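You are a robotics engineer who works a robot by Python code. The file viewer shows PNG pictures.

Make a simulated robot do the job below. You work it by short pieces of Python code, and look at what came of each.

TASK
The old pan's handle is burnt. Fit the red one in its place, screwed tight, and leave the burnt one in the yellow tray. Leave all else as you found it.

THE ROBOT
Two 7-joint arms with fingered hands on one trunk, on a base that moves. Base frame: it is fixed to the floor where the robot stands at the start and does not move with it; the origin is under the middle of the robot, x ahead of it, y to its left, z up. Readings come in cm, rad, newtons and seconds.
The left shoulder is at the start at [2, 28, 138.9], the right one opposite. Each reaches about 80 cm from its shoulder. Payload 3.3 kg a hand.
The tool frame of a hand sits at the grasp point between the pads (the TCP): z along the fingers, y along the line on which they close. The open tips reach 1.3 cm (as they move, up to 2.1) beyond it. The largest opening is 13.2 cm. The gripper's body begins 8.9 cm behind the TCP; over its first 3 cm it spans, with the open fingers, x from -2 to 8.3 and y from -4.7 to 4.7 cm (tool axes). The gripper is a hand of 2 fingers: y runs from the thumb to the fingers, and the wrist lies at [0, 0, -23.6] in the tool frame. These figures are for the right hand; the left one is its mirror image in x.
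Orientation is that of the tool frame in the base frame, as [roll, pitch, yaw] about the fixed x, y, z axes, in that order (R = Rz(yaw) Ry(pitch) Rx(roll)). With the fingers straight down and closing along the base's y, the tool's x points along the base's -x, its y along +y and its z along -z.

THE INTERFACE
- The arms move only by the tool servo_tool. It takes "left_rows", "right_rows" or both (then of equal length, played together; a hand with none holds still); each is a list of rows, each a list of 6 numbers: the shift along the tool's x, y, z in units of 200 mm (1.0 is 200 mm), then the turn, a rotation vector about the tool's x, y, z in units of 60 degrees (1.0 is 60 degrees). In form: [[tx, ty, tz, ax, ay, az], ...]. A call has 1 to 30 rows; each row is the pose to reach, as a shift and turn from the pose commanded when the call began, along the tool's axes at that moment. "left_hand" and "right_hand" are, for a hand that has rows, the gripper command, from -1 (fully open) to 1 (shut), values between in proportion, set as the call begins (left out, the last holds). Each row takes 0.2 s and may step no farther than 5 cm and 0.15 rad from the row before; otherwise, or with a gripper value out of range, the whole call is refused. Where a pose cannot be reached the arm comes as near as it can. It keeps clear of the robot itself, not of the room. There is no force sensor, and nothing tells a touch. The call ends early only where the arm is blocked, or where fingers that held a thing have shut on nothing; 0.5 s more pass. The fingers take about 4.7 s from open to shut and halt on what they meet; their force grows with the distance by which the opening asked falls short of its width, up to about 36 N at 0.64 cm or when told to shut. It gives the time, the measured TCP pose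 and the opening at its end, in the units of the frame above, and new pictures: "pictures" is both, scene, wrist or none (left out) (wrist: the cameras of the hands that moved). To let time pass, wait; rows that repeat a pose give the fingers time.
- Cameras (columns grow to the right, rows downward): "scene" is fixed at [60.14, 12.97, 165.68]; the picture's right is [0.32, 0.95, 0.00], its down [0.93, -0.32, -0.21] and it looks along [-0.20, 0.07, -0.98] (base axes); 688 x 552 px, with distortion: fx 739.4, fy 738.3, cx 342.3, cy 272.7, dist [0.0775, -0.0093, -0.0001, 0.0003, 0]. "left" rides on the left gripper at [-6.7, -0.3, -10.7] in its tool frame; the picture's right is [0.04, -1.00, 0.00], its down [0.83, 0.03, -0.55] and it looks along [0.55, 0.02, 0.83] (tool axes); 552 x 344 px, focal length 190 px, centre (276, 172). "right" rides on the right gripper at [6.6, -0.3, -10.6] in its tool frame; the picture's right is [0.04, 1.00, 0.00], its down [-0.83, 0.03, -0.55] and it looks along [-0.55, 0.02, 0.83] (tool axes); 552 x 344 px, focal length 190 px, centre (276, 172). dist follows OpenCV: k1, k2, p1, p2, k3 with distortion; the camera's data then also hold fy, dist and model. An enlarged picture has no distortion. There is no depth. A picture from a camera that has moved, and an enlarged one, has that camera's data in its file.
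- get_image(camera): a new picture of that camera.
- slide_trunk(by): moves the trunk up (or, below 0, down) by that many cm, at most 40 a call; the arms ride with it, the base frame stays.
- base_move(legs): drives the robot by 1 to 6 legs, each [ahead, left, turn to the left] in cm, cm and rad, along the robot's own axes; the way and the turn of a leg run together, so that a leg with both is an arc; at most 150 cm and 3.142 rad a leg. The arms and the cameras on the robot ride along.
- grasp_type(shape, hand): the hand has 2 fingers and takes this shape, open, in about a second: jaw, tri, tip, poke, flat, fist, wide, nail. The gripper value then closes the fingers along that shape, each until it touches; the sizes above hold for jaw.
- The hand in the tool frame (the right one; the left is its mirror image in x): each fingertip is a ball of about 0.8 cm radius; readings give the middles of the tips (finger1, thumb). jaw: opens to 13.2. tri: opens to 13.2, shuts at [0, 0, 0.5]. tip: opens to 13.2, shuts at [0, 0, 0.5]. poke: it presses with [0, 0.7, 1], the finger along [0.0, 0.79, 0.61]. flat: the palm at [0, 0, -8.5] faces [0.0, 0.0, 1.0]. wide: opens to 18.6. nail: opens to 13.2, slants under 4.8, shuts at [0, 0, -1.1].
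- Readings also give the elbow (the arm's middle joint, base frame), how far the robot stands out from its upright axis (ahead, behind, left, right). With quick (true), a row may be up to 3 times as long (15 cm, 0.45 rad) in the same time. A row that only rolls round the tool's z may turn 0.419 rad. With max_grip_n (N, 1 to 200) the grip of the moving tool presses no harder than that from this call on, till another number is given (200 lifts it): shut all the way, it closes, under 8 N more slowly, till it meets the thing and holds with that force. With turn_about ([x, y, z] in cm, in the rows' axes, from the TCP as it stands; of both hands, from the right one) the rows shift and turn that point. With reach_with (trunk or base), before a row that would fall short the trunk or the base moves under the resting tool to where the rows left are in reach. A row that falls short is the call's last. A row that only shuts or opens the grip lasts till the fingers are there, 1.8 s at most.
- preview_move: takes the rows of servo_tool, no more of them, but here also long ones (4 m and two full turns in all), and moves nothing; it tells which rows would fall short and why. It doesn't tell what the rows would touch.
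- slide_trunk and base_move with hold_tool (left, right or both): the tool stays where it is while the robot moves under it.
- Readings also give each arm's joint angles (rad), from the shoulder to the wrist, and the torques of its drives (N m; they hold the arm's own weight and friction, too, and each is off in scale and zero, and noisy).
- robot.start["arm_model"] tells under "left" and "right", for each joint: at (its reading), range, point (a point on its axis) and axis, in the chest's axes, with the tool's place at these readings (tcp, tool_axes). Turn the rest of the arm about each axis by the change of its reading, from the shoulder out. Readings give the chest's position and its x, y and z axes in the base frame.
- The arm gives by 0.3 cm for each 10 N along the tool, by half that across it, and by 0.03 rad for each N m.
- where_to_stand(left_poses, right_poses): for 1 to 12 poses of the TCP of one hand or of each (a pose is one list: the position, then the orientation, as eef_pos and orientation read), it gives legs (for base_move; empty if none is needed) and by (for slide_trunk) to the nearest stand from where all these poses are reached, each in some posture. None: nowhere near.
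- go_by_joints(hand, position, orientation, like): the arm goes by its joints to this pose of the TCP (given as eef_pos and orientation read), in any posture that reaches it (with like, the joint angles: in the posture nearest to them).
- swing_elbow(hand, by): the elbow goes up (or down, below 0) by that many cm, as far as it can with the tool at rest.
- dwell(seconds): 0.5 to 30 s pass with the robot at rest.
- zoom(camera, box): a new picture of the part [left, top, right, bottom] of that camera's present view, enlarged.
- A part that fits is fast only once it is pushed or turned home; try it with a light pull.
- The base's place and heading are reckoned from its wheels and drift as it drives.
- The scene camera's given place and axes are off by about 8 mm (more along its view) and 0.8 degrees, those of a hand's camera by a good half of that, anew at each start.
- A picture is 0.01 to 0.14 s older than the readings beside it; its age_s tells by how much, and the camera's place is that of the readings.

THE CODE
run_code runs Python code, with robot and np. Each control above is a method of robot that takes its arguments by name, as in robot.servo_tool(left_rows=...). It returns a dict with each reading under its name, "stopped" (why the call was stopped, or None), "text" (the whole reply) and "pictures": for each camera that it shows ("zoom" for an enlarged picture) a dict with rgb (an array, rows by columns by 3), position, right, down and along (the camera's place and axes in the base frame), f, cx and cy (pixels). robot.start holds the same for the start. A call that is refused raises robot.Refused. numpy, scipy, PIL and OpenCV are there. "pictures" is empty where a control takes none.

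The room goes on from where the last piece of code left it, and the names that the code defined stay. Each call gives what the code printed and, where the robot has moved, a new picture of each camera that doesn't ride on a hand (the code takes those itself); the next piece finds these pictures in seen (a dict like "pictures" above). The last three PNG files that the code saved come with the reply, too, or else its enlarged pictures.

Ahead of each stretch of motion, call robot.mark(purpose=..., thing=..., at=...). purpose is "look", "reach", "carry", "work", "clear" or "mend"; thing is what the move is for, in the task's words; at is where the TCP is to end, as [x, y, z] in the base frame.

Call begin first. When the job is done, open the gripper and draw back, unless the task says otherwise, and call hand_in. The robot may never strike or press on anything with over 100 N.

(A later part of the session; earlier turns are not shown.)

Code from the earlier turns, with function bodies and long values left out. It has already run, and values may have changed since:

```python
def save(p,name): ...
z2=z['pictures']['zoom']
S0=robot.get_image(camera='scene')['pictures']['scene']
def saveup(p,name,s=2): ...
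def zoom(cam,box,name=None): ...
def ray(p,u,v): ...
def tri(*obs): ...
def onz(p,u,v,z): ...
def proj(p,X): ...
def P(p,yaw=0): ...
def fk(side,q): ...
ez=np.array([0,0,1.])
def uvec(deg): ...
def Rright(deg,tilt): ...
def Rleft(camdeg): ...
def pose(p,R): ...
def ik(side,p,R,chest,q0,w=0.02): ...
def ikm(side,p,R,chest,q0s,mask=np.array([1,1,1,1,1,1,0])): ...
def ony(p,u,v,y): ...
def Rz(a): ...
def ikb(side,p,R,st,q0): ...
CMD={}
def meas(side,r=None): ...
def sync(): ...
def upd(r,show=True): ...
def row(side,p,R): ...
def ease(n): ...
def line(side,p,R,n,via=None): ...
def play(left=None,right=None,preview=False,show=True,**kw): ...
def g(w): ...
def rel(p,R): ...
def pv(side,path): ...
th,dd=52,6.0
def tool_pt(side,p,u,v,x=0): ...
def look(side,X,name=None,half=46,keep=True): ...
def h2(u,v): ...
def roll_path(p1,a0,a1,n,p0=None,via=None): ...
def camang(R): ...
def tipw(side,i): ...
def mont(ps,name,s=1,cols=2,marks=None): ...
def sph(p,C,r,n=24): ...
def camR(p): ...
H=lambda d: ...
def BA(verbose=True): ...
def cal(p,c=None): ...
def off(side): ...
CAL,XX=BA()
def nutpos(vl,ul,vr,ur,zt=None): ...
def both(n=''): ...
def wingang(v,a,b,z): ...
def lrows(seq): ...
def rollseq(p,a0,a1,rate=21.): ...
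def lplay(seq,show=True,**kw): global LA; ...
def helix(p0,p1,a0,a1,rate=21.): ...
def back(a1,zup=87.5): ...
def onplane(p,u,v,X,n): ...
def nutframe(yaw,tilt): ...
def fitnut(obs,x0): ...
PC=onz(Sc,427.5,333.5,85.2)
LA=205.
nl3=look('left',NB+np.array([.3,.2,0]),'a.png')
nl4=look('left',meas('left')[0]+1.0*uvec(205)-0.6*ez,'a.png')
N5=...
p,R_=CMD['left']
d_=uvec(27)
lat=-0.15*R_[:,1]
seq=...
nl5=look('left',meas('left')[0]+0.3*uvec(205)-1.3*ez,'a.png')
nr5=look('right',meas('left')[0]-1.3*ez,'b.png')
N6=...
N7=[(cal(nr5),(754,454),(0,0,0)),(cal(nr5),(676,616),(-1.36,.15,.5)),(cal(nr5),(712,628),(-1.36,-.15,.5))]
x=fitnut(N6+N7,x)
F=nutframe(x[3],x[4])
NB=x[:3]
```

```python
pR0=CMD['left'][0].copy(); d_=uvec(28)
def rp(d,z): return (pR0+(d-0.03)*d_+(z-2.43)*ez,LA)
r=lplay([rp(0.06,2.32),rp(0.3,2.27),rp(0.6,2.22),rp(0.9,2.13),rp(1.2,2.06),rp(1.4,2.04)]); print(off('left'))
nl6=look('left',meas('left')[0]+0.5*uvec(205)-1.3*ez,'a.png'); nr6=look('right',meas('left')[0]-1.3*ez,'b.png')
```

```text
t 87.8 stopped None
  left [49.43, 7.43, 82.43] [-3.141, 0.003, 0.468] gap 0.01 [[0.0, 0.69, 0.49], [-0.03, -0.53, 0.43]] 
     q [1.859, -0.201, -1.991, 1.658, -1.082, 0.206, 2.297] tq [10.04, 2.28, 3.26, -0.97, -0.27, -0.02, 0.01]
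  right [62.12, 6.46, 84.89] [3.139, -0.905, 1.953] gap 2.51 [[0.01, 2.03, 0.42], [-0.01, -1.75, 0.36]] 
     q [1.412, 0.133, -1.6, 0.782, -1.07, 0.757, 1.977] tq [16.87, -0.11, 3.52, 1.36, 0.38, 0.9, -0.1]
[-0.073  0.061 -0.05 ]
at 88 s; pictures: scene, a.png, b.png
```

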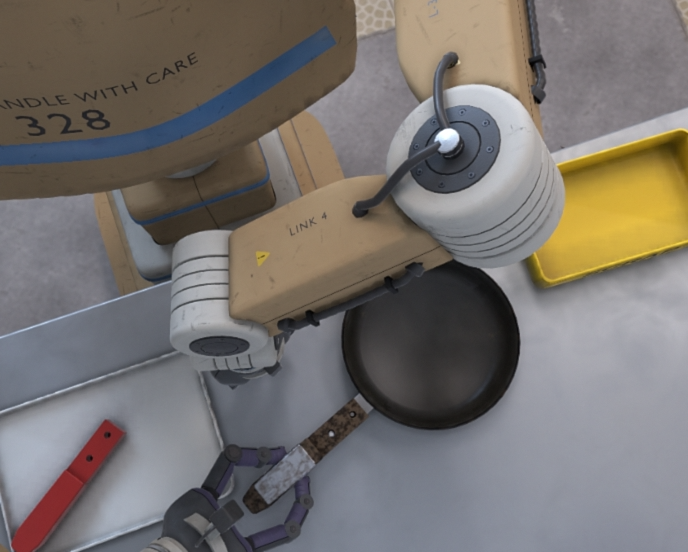

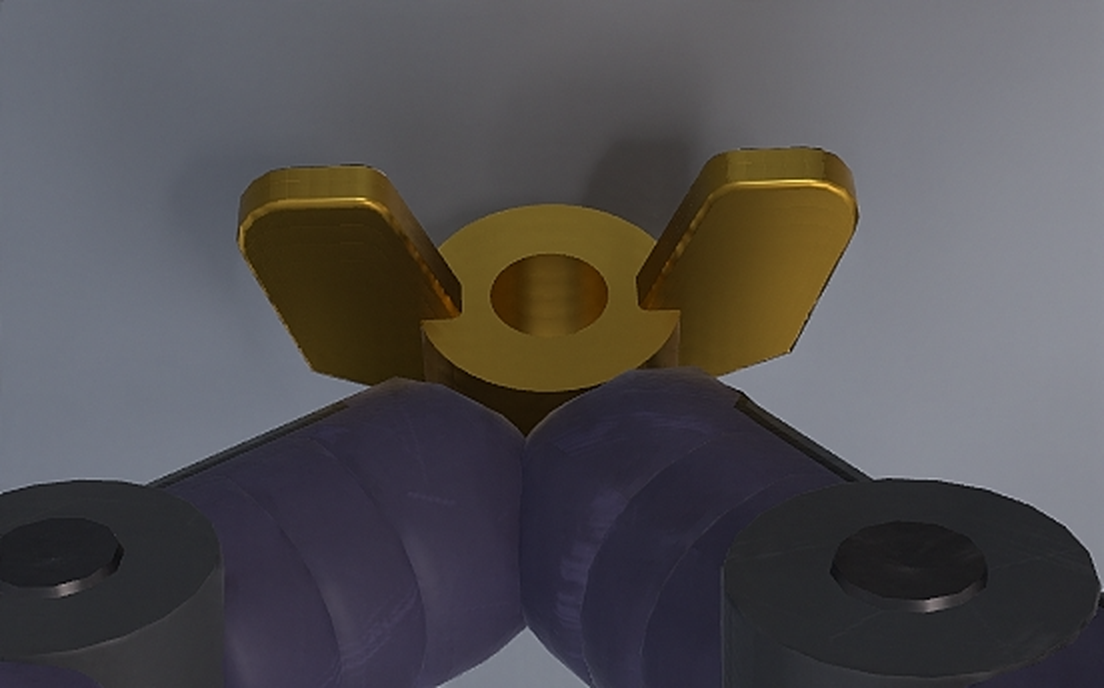

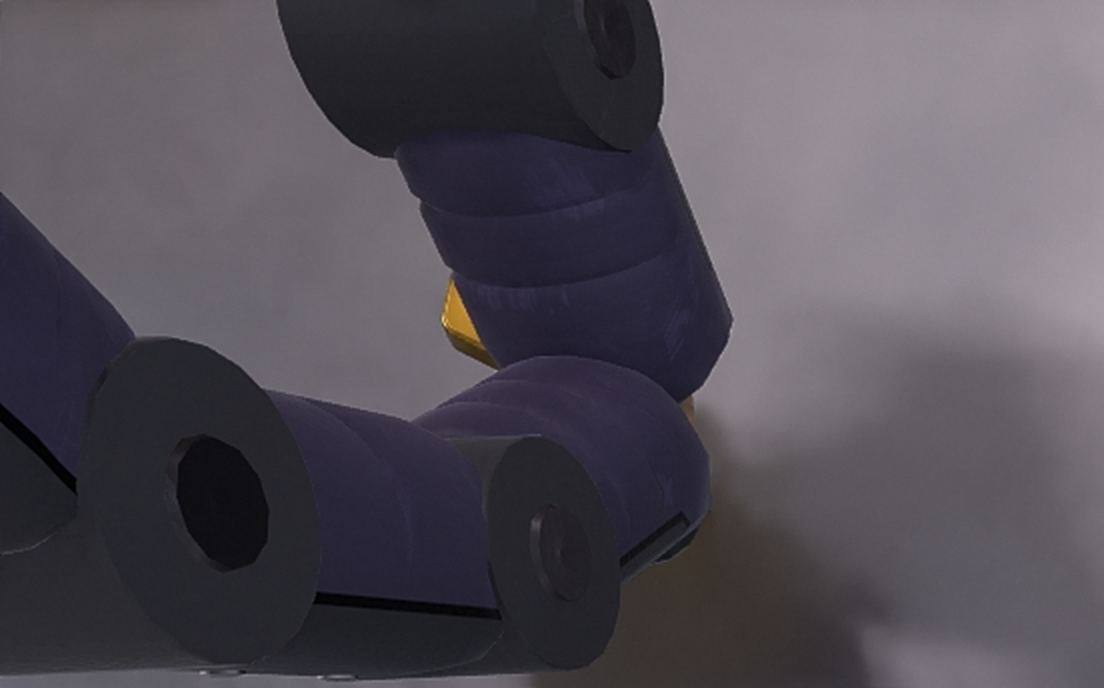

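```python
r=lplay([rp(1.65,2.0),rp(1.9,1.94),rp(2.15,1.85),rp(2.4,1.76),rp(2.7,1.70),rp(3.05,1.68),rp(3.4,1.75),rp(3.7,1.95)]); print(off('left'))
nl7=look('left',meas('left')[0]+1.7*uvec(207)-1.3*ez,'a.png'); nr7=look('right',meas('left')[0]+1.7*uvec(207)-1.3*ez,'b.png')
```

```text
t 89.9 stopped None
  left [51.57, 8.52, 82.18] [-3.141, 0.001, 0.468] gap 0.01 [[0.0, 0.69, 0.49], [-0.03, -0.53, 0.43]] 
     q [1.85, -0.171, -2.023, 1.606, -1.072, 0.222, 2.218] tq [11.38, 1.89, 4.57, -1.65, -0.06, 0.02, 0.04]
  right [62.13, 6.46, 84.89] [3.139, -0.905, 1.953] gap 2.51 [[0.01, 2.03, 0.42], [-0.01, -1.75, 0.36]] 
     q [1.412, 0.134, -1.599, 0.784, -1.07, 0.756, 1.977] tq [16.94, -0.95, 3.64, 1.58, 0.49, 0.97, -0.06]
[ 0.037  0.071 -0.21 ]
at 90 s; pictures: scene, a.png, b.png
```

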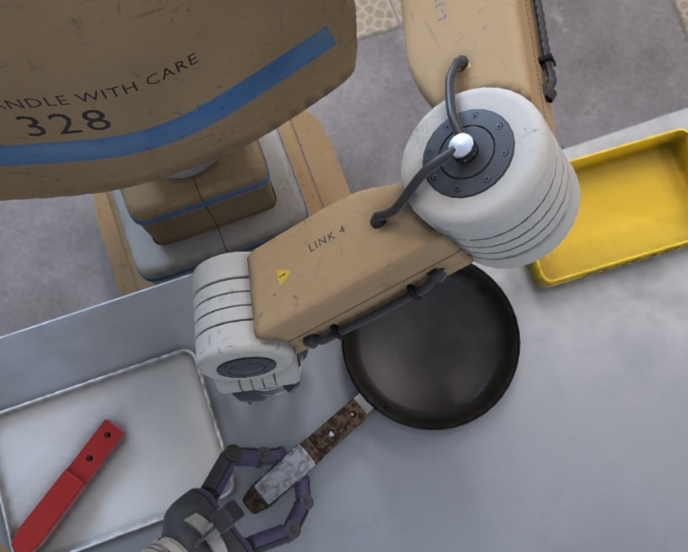

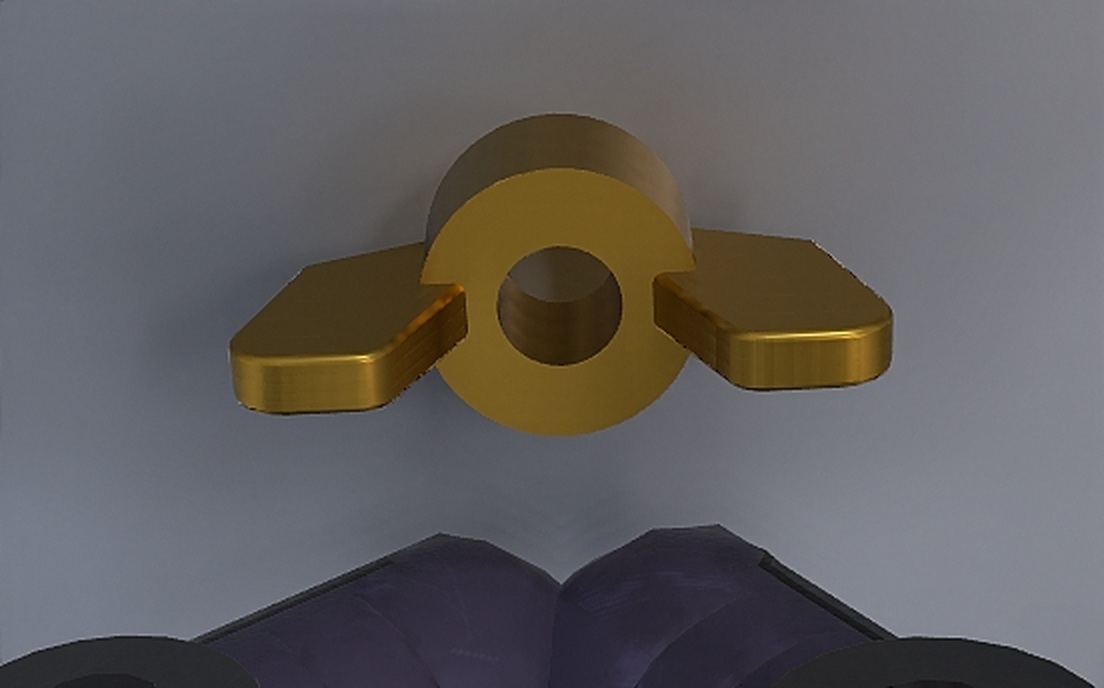

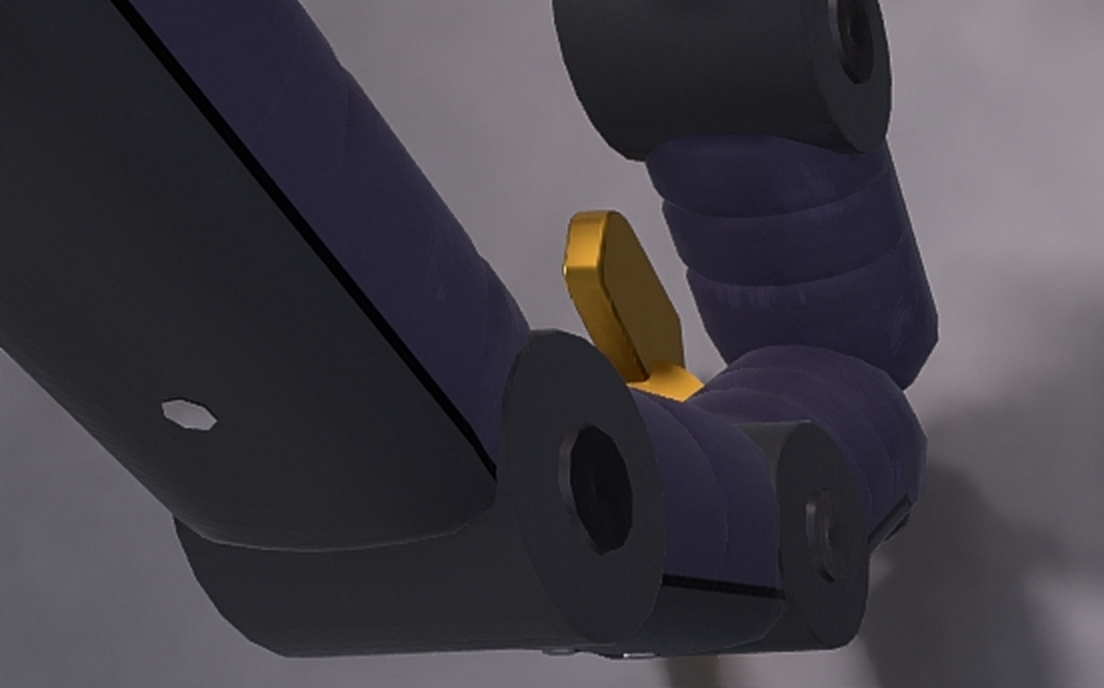

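```python
v=cal(nl7)
for z in (80.9,81.0,81.1):
    A=onz(v,*h2(497,306),z);B=onz(v,*h2(622,304),z); print(z,np.linalg.norm(A-B),onz(v,*h2(559.5,306),z))
NUT=onz(v,*h2(559.5,306),81.05); print(wingang(nl7,(891,345),(231,375),81.75))
p0,R0_=CMD['right']; PCn=PC+np.array([0.8,0.2,0]); n=11
Rp=[(PCn+Rz(np.radians(-10.5*s))@(p0-PCn),Rz(np.radians(-10.5*s))@R0_) for s in ease(n)]
p=CMD['left'][0]
Lp=line('left',np.array([52.5,10.5,90.]),Rleft(165),n,via=[p+6*ez])
play(Lp,Rp,preview=True)
robot.mark(purpose='mend',thing='pan, back to its place',at=[float(v) for v in Rp[-1][0]])
r=play(Lp,Rp,left_hand=g(4.8)); LA=165.
a=look('right',[57.5,11.5,85.4],'a.png'); vr20=a; vl20=look('left',[57.5,11,85.4],'b.png')
Sc=cal(S0,'scene')
for uv in ((233,485),(222,497),(150,524),(75,550),(189,350),(0,410),(0,470),(10,530)): print(uv,onz(Sc,*uv,81.4))
print('red tail',onz(Sc,18,548,82.1))
```

```text
80.9 0.6595304826153208 [49.986  7.631 80.9  ]
81.0 0.6537679525822964 [49.95   7.614 81.   ]
81.1 0.648005422549275 [49.914  7.597 81.1  ]
(np.float64(116.83477735514745), np.float64(3.272968701688807), array([49.935,  7.607, 81.75 ]))
every row is in reach
left fingertips at the last pose, as now bent (base frame): [[52.4, 9.8, 89.4], [52.7, 11.0, 89.5]]
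right fingertips at the last pose, as now bent (base frame): [[60.4, 6.0, 84.7], [56.8, 5.3, 84.7]]
t 93.3 stopped None
  left [52.46, 10.54, 89.97] [3.142, 0.0, -0.261] gap 4.9 [[0.03, 3.15, 0.5], [0.06, -3.28, 0.45]] 
     q [2.103, -0.086, -2.019, 1.719, -1.012, 0.417, 1.524] tq [10.95, 2.72, 4.03, -2.7, -0.03, 0.06, -0.03]
  right [58.42, 5.29, 84.99] [3.134, -0.908, 1.771] gap 2.51 [[0.01, 2.03, 0.42], [-0.01, -1.75, 0.36]] 
     q [1.176, 0.44, -1.262, 1.417, -1.021, 0.288, 2.286] tq [14.7, -1.01, 3.91, 2.34, 0.7, 0.87, -0.1]
(233, 485) [61.711  0.273 81.4  ]
(222, 497) [62.522 -1.184 81.4  ]
(150, 524) [62.717 -9.14  81.4  ]
(75, 550) [ 62.686 -17.139  81.4  ]
(189, 350) [46.167 -0.371 81.4  ]
(0, 410) [ 46.06  -21.474  81.4  ]
(0, 470) [ 52.259 -22.778  81.4  ]
(10, 530) [ 58.559 -23.036  81.4  ]
red tail [ 60.566 -22.326  82.1  ]
at 93 s; pictures: scene, a.png, b.png
```

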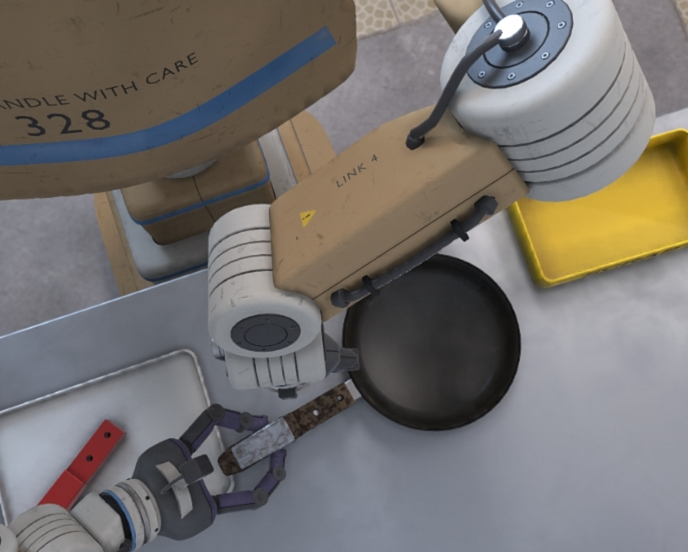

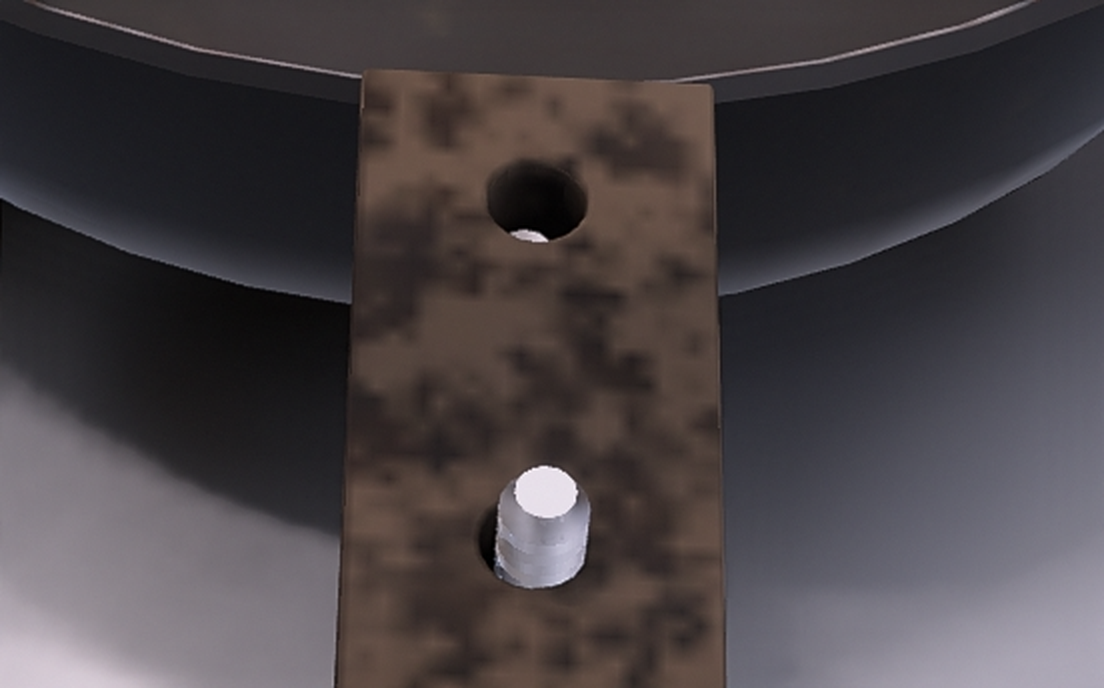

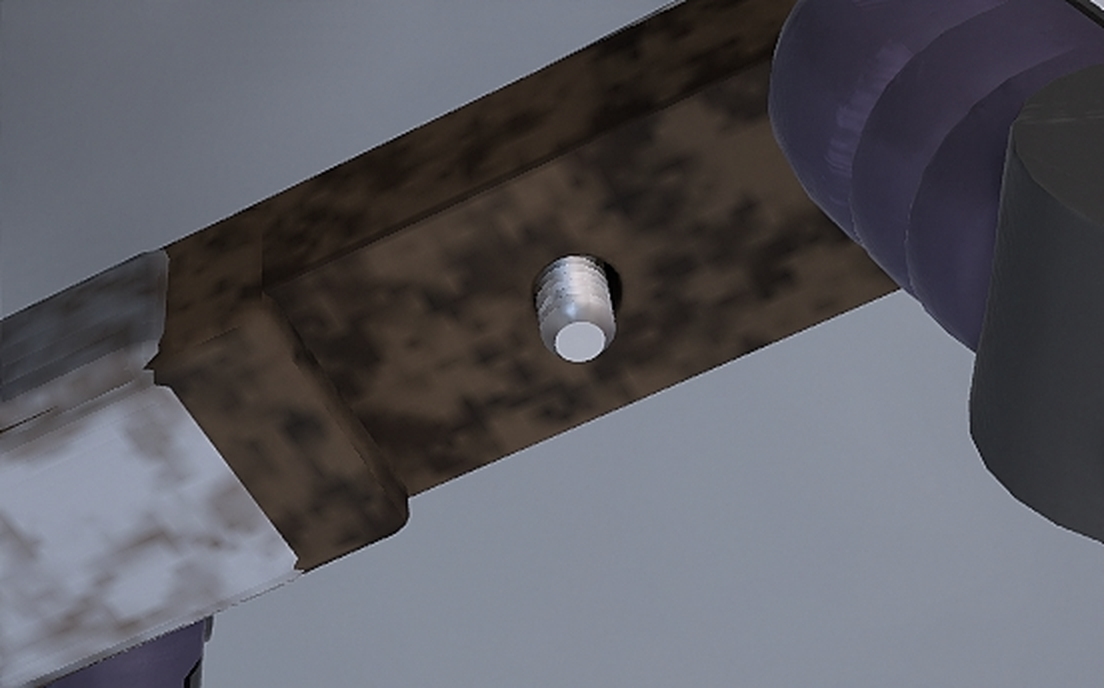

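```python
SD,e=tri((cal(vr20),*h2(546,491)),(cal(vl20),*h2(580,341))); print('stud',SD,e)
RFIT=CMD['right']; U=uvec(101.5)
GB=SD-3.8*U; GB[2]=88.0
ared=126.4; GR=XX['h2']-6.1*uvec(ared); GR[2]=81.75
n=17; p=CMD['right'][0]
Rp=[CMD['right']]*3+line('right',GR+3.2*ez,Rright(ared,th),n,via=[p+np.array([0.3,-2,6]),GR+np.array([0,3,7])])
Lp=[CMD['left']]*7+roll_path(GB,LA,101.5,n-4)
play(Lp,Rp,preview=True)
print(pv('right',Rp+[(GR,Rright(ared,th))]))
```

```text
stud [57.264 11.144 85.798] [0.09, 0.09]
every row is in reach
left fingertips at the last pose, as now bent (base frame): [[55.0, 6.8, 87.4], [61.3, 8.1, 87.5]]
right fingertips at the last pose, as now bent (base frame): [[59.2, -16.9, 84.6], [56.2, -19.1, 84.6]]
OK
at 93 s; pictures: scene
```

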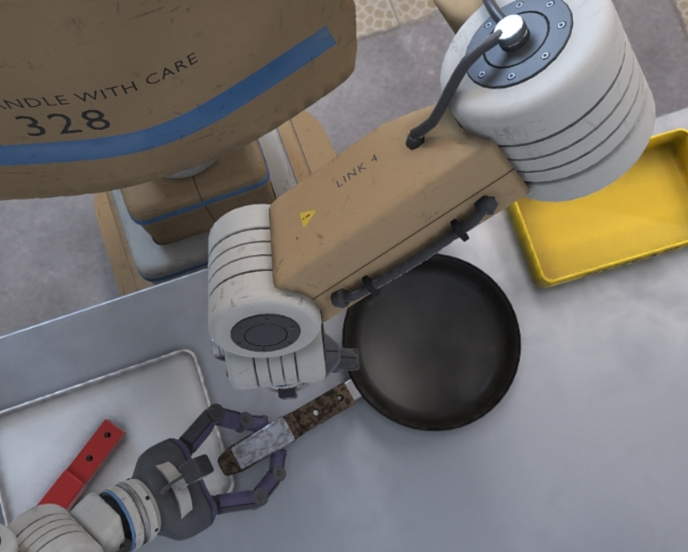

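```python
robot.mark(purpose='reach',thing='burnt handle (left hand) and red handle (right hand)',at=[float(v) for v in GB])
r=play(Lp,Rp,right_hand=g(4.5)); LA=101.5
vl21=look('left',SD-2.5*U,'a.png',half=70); vr21=look('right',XX['h2']-1.5*uvec(ared),'b.png',half=80)
saveup(robot.get_image(camera='right')['pictures']['right'],'r.png'); print(off('left'),off('right'))
```

```text
t 99.0 stopped None
  left [58.24, 7.38, 87.91] [3.139, 0.002, -1.372] gap 4.9 [[0.03, 3.15, 0.5], [0.06, -3.28, 0.45]] 
     q [2.035, -0.267, -2.178, 1.321, -0.946, 0.565, 0.244] tq [11.89, 3.63, 3.07, -3.06, -0.07, 0.02, -0.01]
  right [57.78, -18.26, 84.89] [3.138, -0.911, 2.209] gap 4.63 [[-0.07, 3.1, 0.43], [0.08, -3.08, 0.39]] 
     q [1.634, 0.417, -2.395, 0.831, -1.051, 1.44, 1.426] tq [16.79, 0.26, 1.71, -0.21, -0.26, 0.82, -0.06]
[ 0.219 -0.041 -0.09 ] [ 0.033  0.133 -0.06 ]
at 99 s; pictures: scene, a.png, b.png, r.png
```

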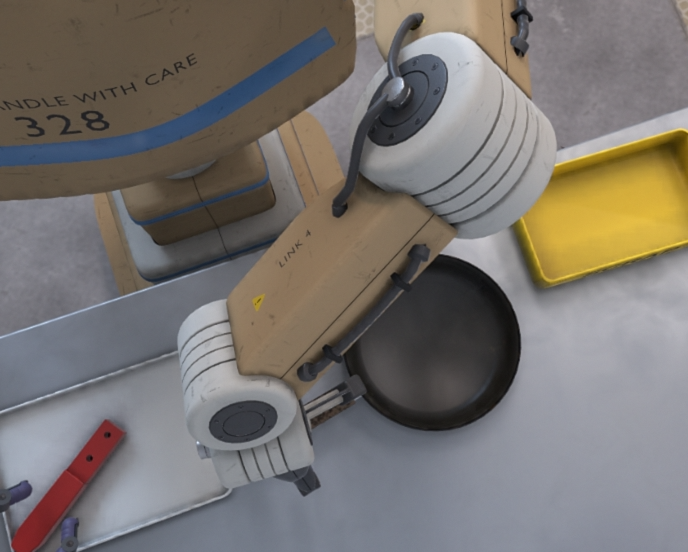

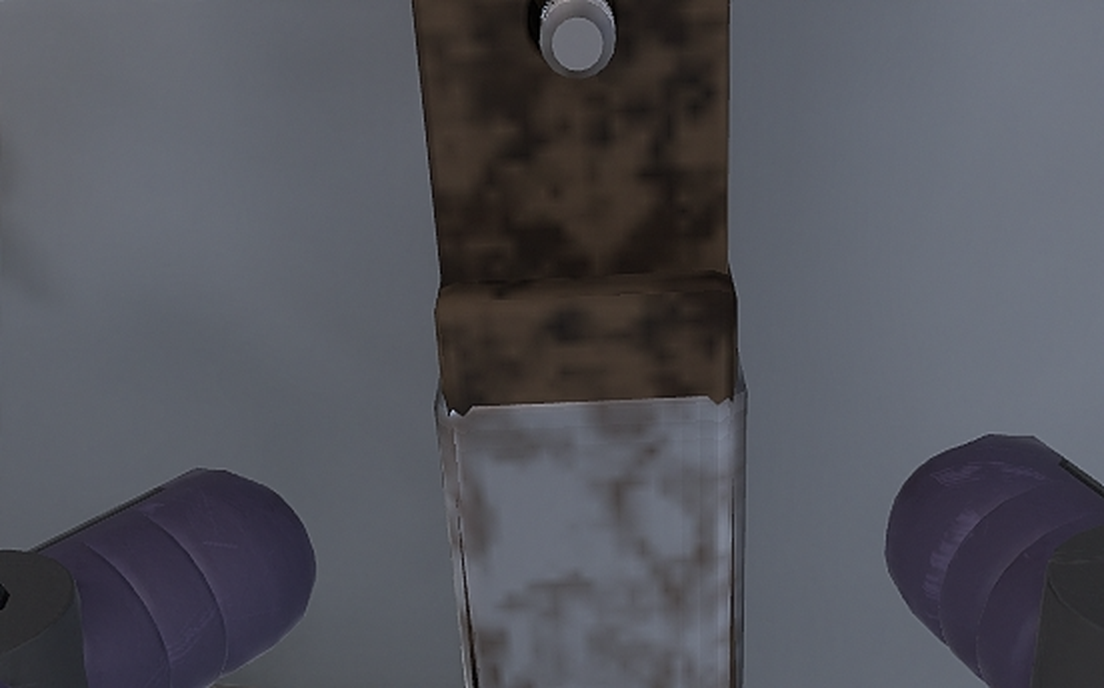

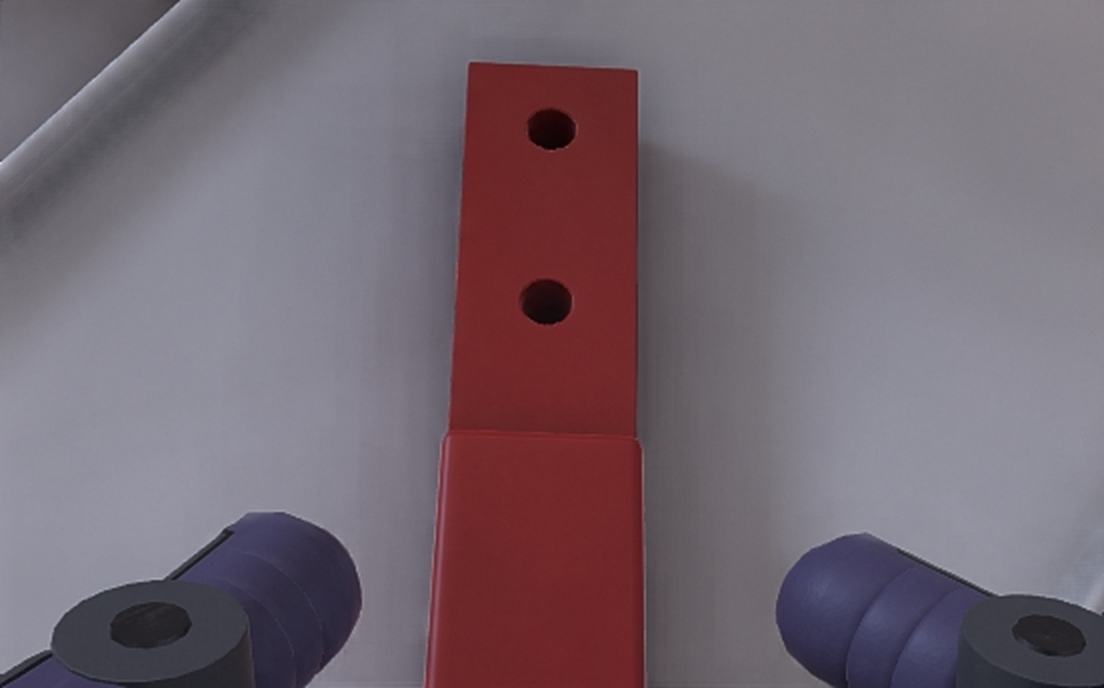

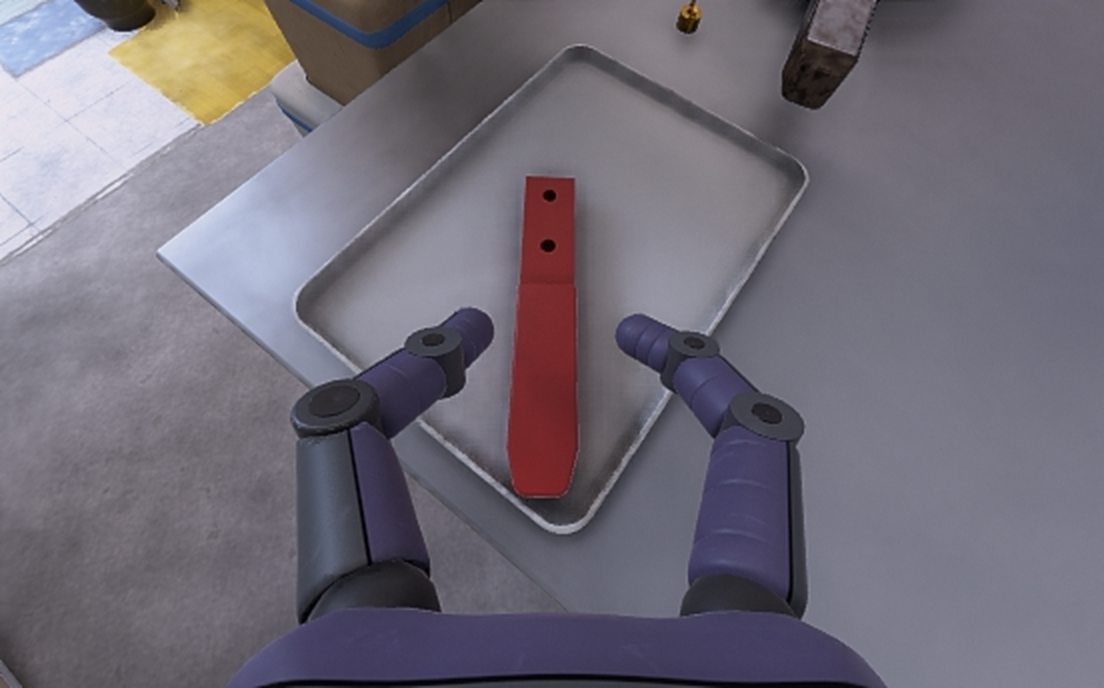

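```python
v=cal(vr21); p,R_=meas('right')
for z in (81.5,81.7,81.9):
    A=onz(v,*h2(551,129),z);B=onz(v,*h2(546,301),z);c1=onz(v,*h2(469,63),z);c2=onz(v,*h2(638,70),z); d=A-B
    print(z,A,B,np.linalg.norm(d),np.linalg.norm(c1-c2),np.degrees(np.arctan2(d[1],d[0])),'lat',R_[:,1]@(B-p),R_[:,1]@(A-p),'along',(B-p)@uvec(ared))
vv=cal(vr20); print('burnt width',np.linalg.norm(onz(vv,*h2(364,69),85.35)-onz(vv,*h2(714,86),85.35)))
print(tri((cal(vr21),*h2(546,301)),(cal(z2,'scene'),320.5,211)),tri((cal(vr21),*h2(551,129)),(cal(z2,'scene'),383.5,128)))
e1=onz(v,*h2(428,640),81.7);e2=onz(v,*h2(645,645),81.7); print('grip lat',R_[:,1]@(e1-p),R_[:,1]@(e2-p))
v=cal(vl21); p,R_=meas('left')
for uv,z in (((577,44),85.85),((436,410),85.25),((747,400),85.25),((463,680),85.25),((742,680),85.25)): print(R_.T@(onz(v,*h2(*uv),z)-p))
a=look('right',[58.5,2,84.5],'a.png')
```

```text
81.5 [ 51.831 -10.988  81.5  ] [ 53.625 -13.421  81.5  ] 3.0226919905715954 2.6185839813435643 126.39835317791697 lat -0.480253871186949 -0.47996990097712294 along 6.360406331325964
81.7 [ 51.929 -11.124  81.7  ] [ 53.701 -13.527  81.7  ] 2.9857670490341515 2.586595587976459 126.39835317791707 lat -0.4814779091145404 -0.48119740786001797 along 6.229918530560432
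81.9 [ 52.027 -11.26   81.9  ] [ 53.777 -13.633  81.9  ] 2.9488421074967004 2.554607194609354 126.39835317791695 lat -0.48270194704213804 -0.48242491474290666 along 6.0994307297949035
burnt width 2.5254267744943197
(array([ 53.948, -13.556,  81.845]), [0.19, 0.19]) (array([ 52.18 , -11.167,  81.831]), [0.19, 0.19])
grip lat -1.8869083402413032 0.9407772639058151
[-3.768  0.018  2.068]
[-0.439  1.49   2.665]
[-0.406 -1.403  2.657]
[2.666 1.518 2.659]
[ 2.805 -1.4    2.651]
at 99 s; pictures: a.png
```

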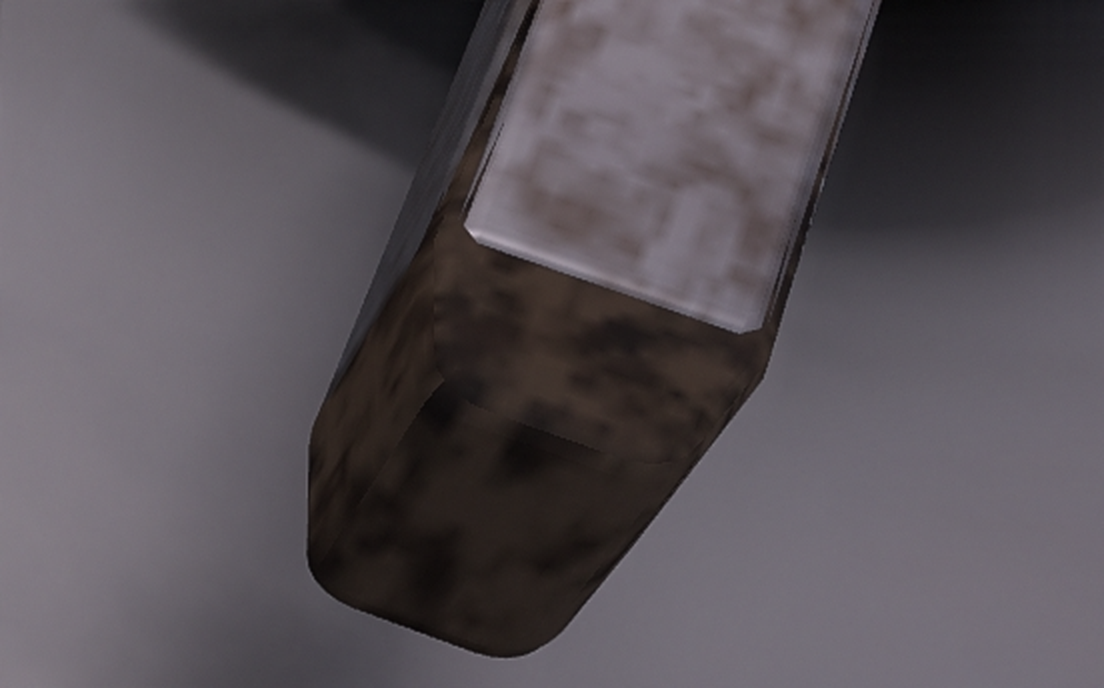

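```python
pr=CMD['right'][0]-0.49*CMD['right'][1][:,1]; pr[2]=81.8
pl=CMD['left'][0].copy(); pl[2]=85.25
robot.mark(purpose='reach',thing='burnt handle (left hand) and red handle (right hand)',at=[float(v) for v in pl])
r=play(line('left',pl,CMD['left'][1],6),line('right',pr,CMD['right'][1],6,via=[pr+2.2*ez]),left_hand=g(4.2),right_hand=g(4.1))
vr22=look('right',XX['h2']-1.5*uvec(ared),None,half=80)
v=cal(vr22); 
r=play([CMD['left']],[CMD['right']],left_hand=1.0,right_hand=1.0,max_grip_n=28)
vl23=look('left',SD-1.5*U,'a.png',half=100); vr23=look('right',XX['h2']-1.5*uvec(ared),'b.png',half=100); saveup(vr22,'c.png')
```

```text
t 100.6 stopped None
  left [58.07, 7.43, 85.07] [3.139, 0.002, -1.372] gap 4.02 [[-0.04, 2.92, 0.44], [0.1, -2.94, 0.58]] 
     q [1.941, -0.265, -2.155, 1.288, -0.993, 0.487, 0.204] tq [12.7, 3.24, 3.6, -2.37, -0.02, -0.05, -0.02]
  right [57.31, -18.5, 81.67] [3.138, -0.913, 2.209] gap 4.15 [[0.07, 2.83, 0.48], [0.0, -2.88, 0.47]] 
     q [1.55, 0.403, -2.396, 0.768, -0.993, 1.433, 1.429] tq [16.57, 0.49, 2.02, -0.32, -0.21, 0.78, -0.12]
t 102.1 stopped None
  left [58.09, 7.43, 85.08] [3.139, 0.002, -1.372] gap 2.22 [[-0.05, 1.98, 0.49], [-0.02, -1.72, 0.37]] 
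     q [1.941, -0.265, -2.155, 1.288, -0.993, 0.485, 0.204] tq [12.07, 3.02, 3.88, -2.39, -0.03, 0.15, -0.03]
  right [57.31, -18.52, 81.67] [3.138, -0.913, 2.209] gap 2.55 [[-0.02, 2.09, 0.39], [0.04, -1.74, 0.37]] 
     q [1.55, 0.405, -2.395, 0.77, -0.995, 1.431, 1.428] tq [16.18, -0.03, 1.73, 0.01, -0.21, 1.07, -0.09]
at 102 s; pictures: scene, a.png, b.png, c.png
```

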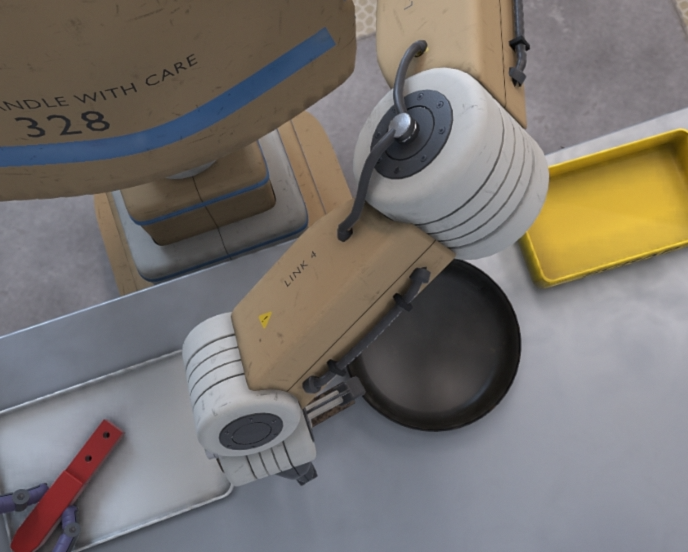

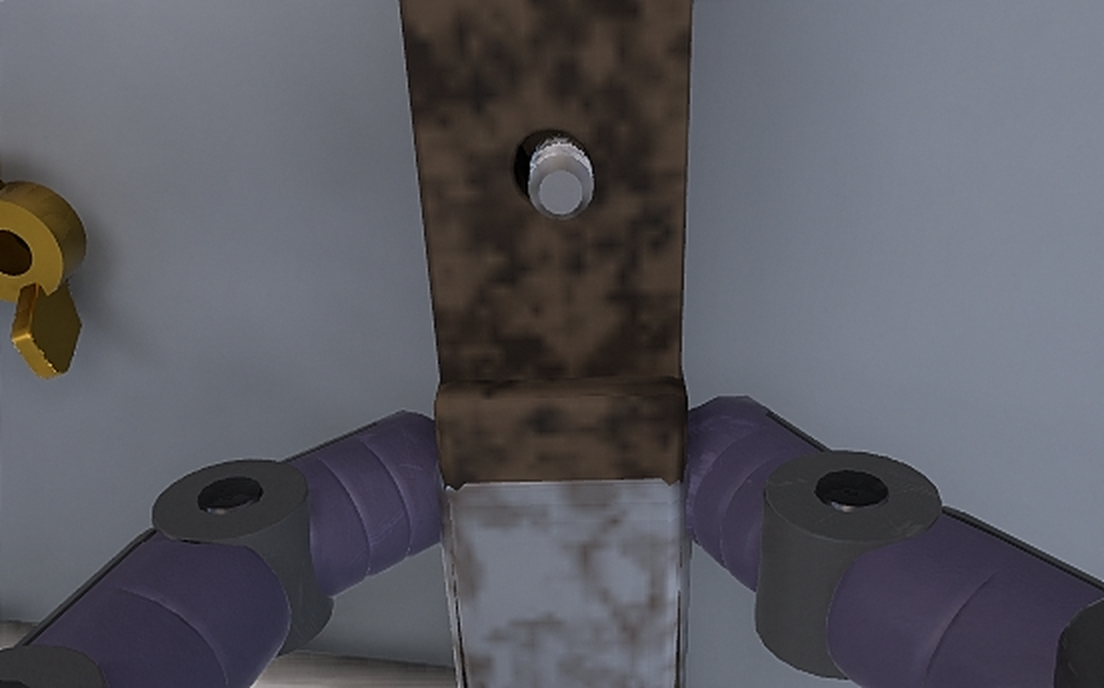

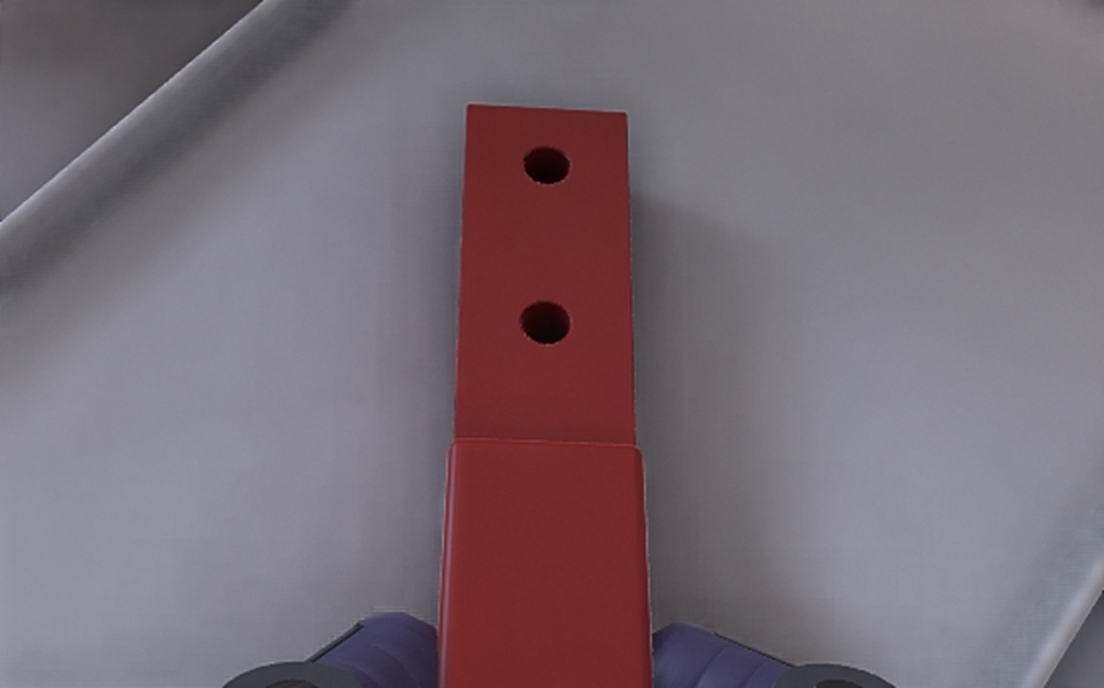

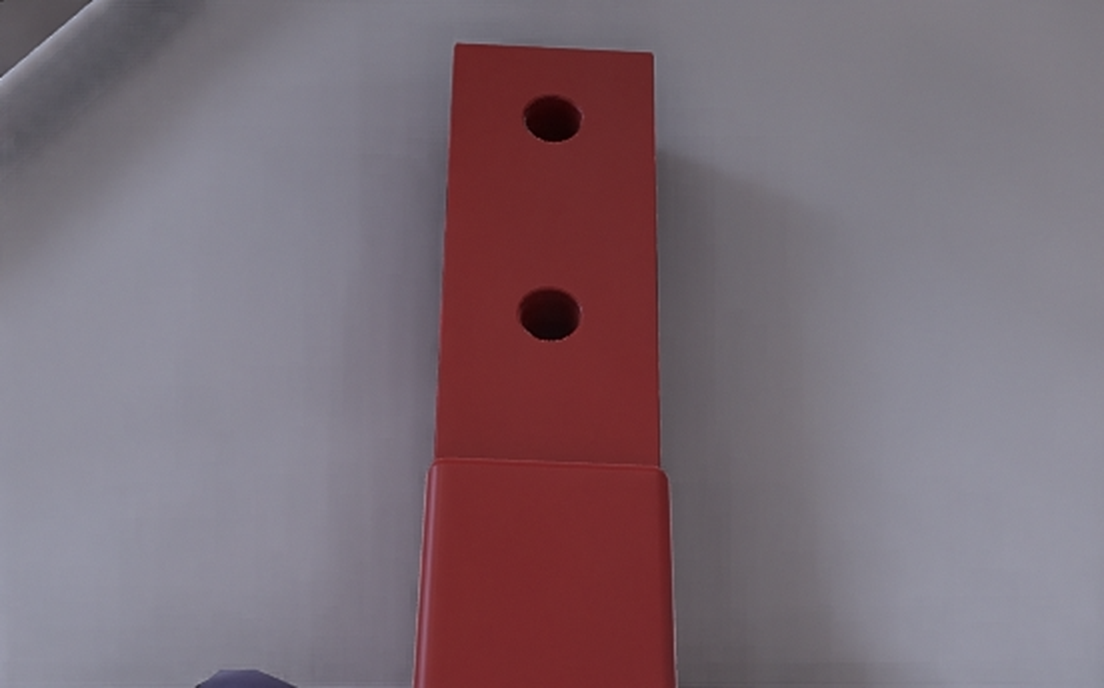

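```python
pl=CMD['left'][0]; pr=CMD['right'][0]; hs=(0.15,0.45,0.9,1.4,1.9,2.5,3.2,3.8)
robot.mark(purpose='carry',thing='burnt handle',at=[58.1,7.4,89])
r=play([(pl+h*ez+np.array([0.08,0.0,0]),CMD['left'][1]) for h in hs],[(pr+h*ez,CMD['right'][1]) for h in hs])
vl24=look('left',SD-1.5*U+3*ez,'a.png',half=140); vr24=look('right',XX['h2']-1.5*uvec(ared)+3.8*ez,'b.png',half=100); saveup(robot.get_image(camera='right')['pictures']['right'],'r.png')
```

```text
t 104.0 stopped None
  left [58.19, 7.43, 88.9] [3.139, 0.0, -1.372] gap 2.23 [[-0.05, 1.98, 0.49], [-0.02, -1.72, 0.37]] 
     q [2.026, -0.253, -2.11, 1.299, -1.038, 0.555, 0.194] tq [12.02, 2.96, 3.18, -3.56, -0.12, 0.05, -0.06]
  right [57.42, -18.57, 85.61] [3.135, -0.911, 2.208] gap 2.52 [[-0.02, 2.09, 0.39], [0.04, -1.74, 0.37]] 
     q [1.658, 0.447, -2.374, 0.876, -1.086, 1.412, 1.41] tq [15.64, -1.01, 1.7, -0.69, -0.12, 1.19, -0.06]
at 104 s; pictures: scene, a.png, b.png, r.png
```

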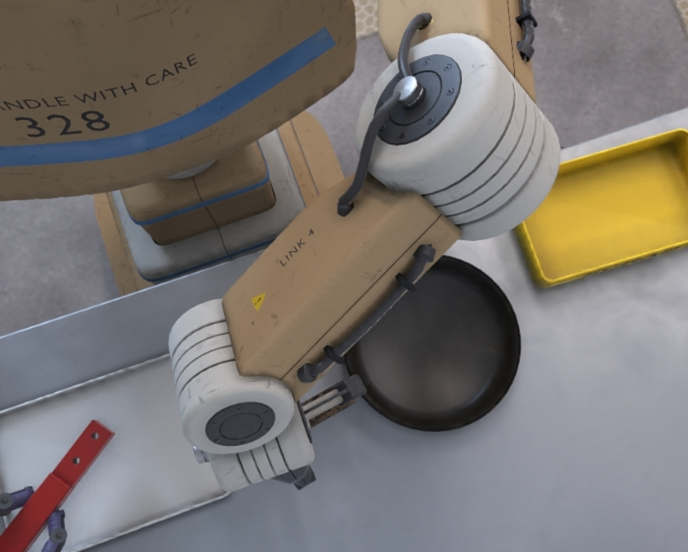

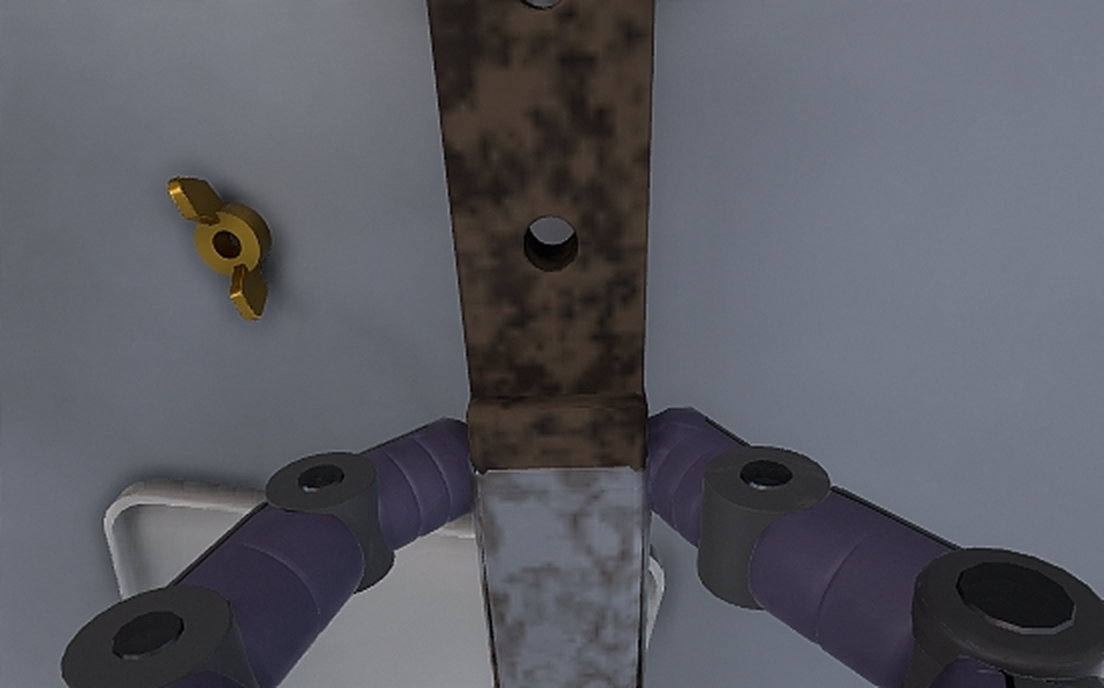

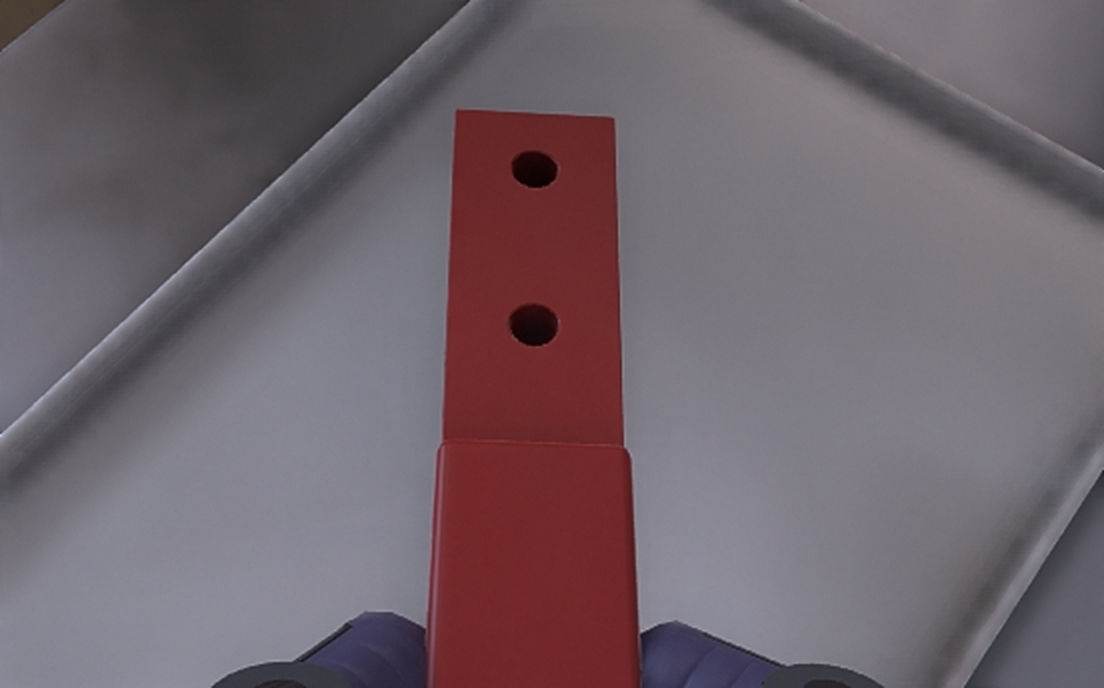

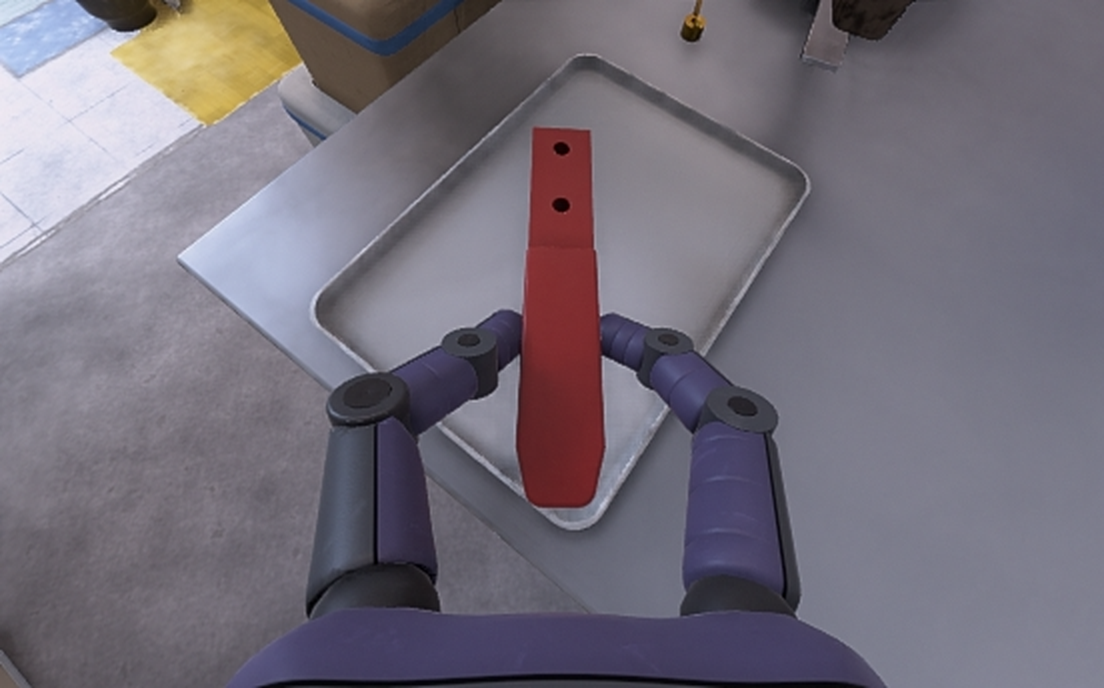

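```python
Sc=cal(S0,'scene'); print([onz(Sc,*uv,84) for uv in ((503,190),(543,287),(682,129),(687,243))])
YT=np.array([46.6,50.6,88.3]); n=20
Lp=line('left',YT,Rleft(90),n,via=[[56,25,91],[50,45,90]])
pr=RFIT[0]-10.5*U+3.4*ez
Rp=[CMD['right']]*5+line('right',pr,Rright(101.5,th),n-5,via=[[58.5,-14,89]])
play(Lp+[(YT-6.3*ez,Rleft(90))],Rp+Rp[-1:],preview=True)
```

```text
[array([40.049, 39.078, 84.   ]), array([52.007, 39.29 , 84.   ]), array([39.575, 60.961, 84.   ]), array([52.227, 56.155, 84.   ])]
every row is in reach
left fingertips at the last pose, as now bent (base frame): [[44.6, 50.6, 81.3], [48.3, 50.6, 81.4]]
right fingertips at the last pose, as now bent (base frame): [[62.6, -4.3, 88.1], [58.8, -5.0, 88.1]]
at 104 s; pictures: scene
```

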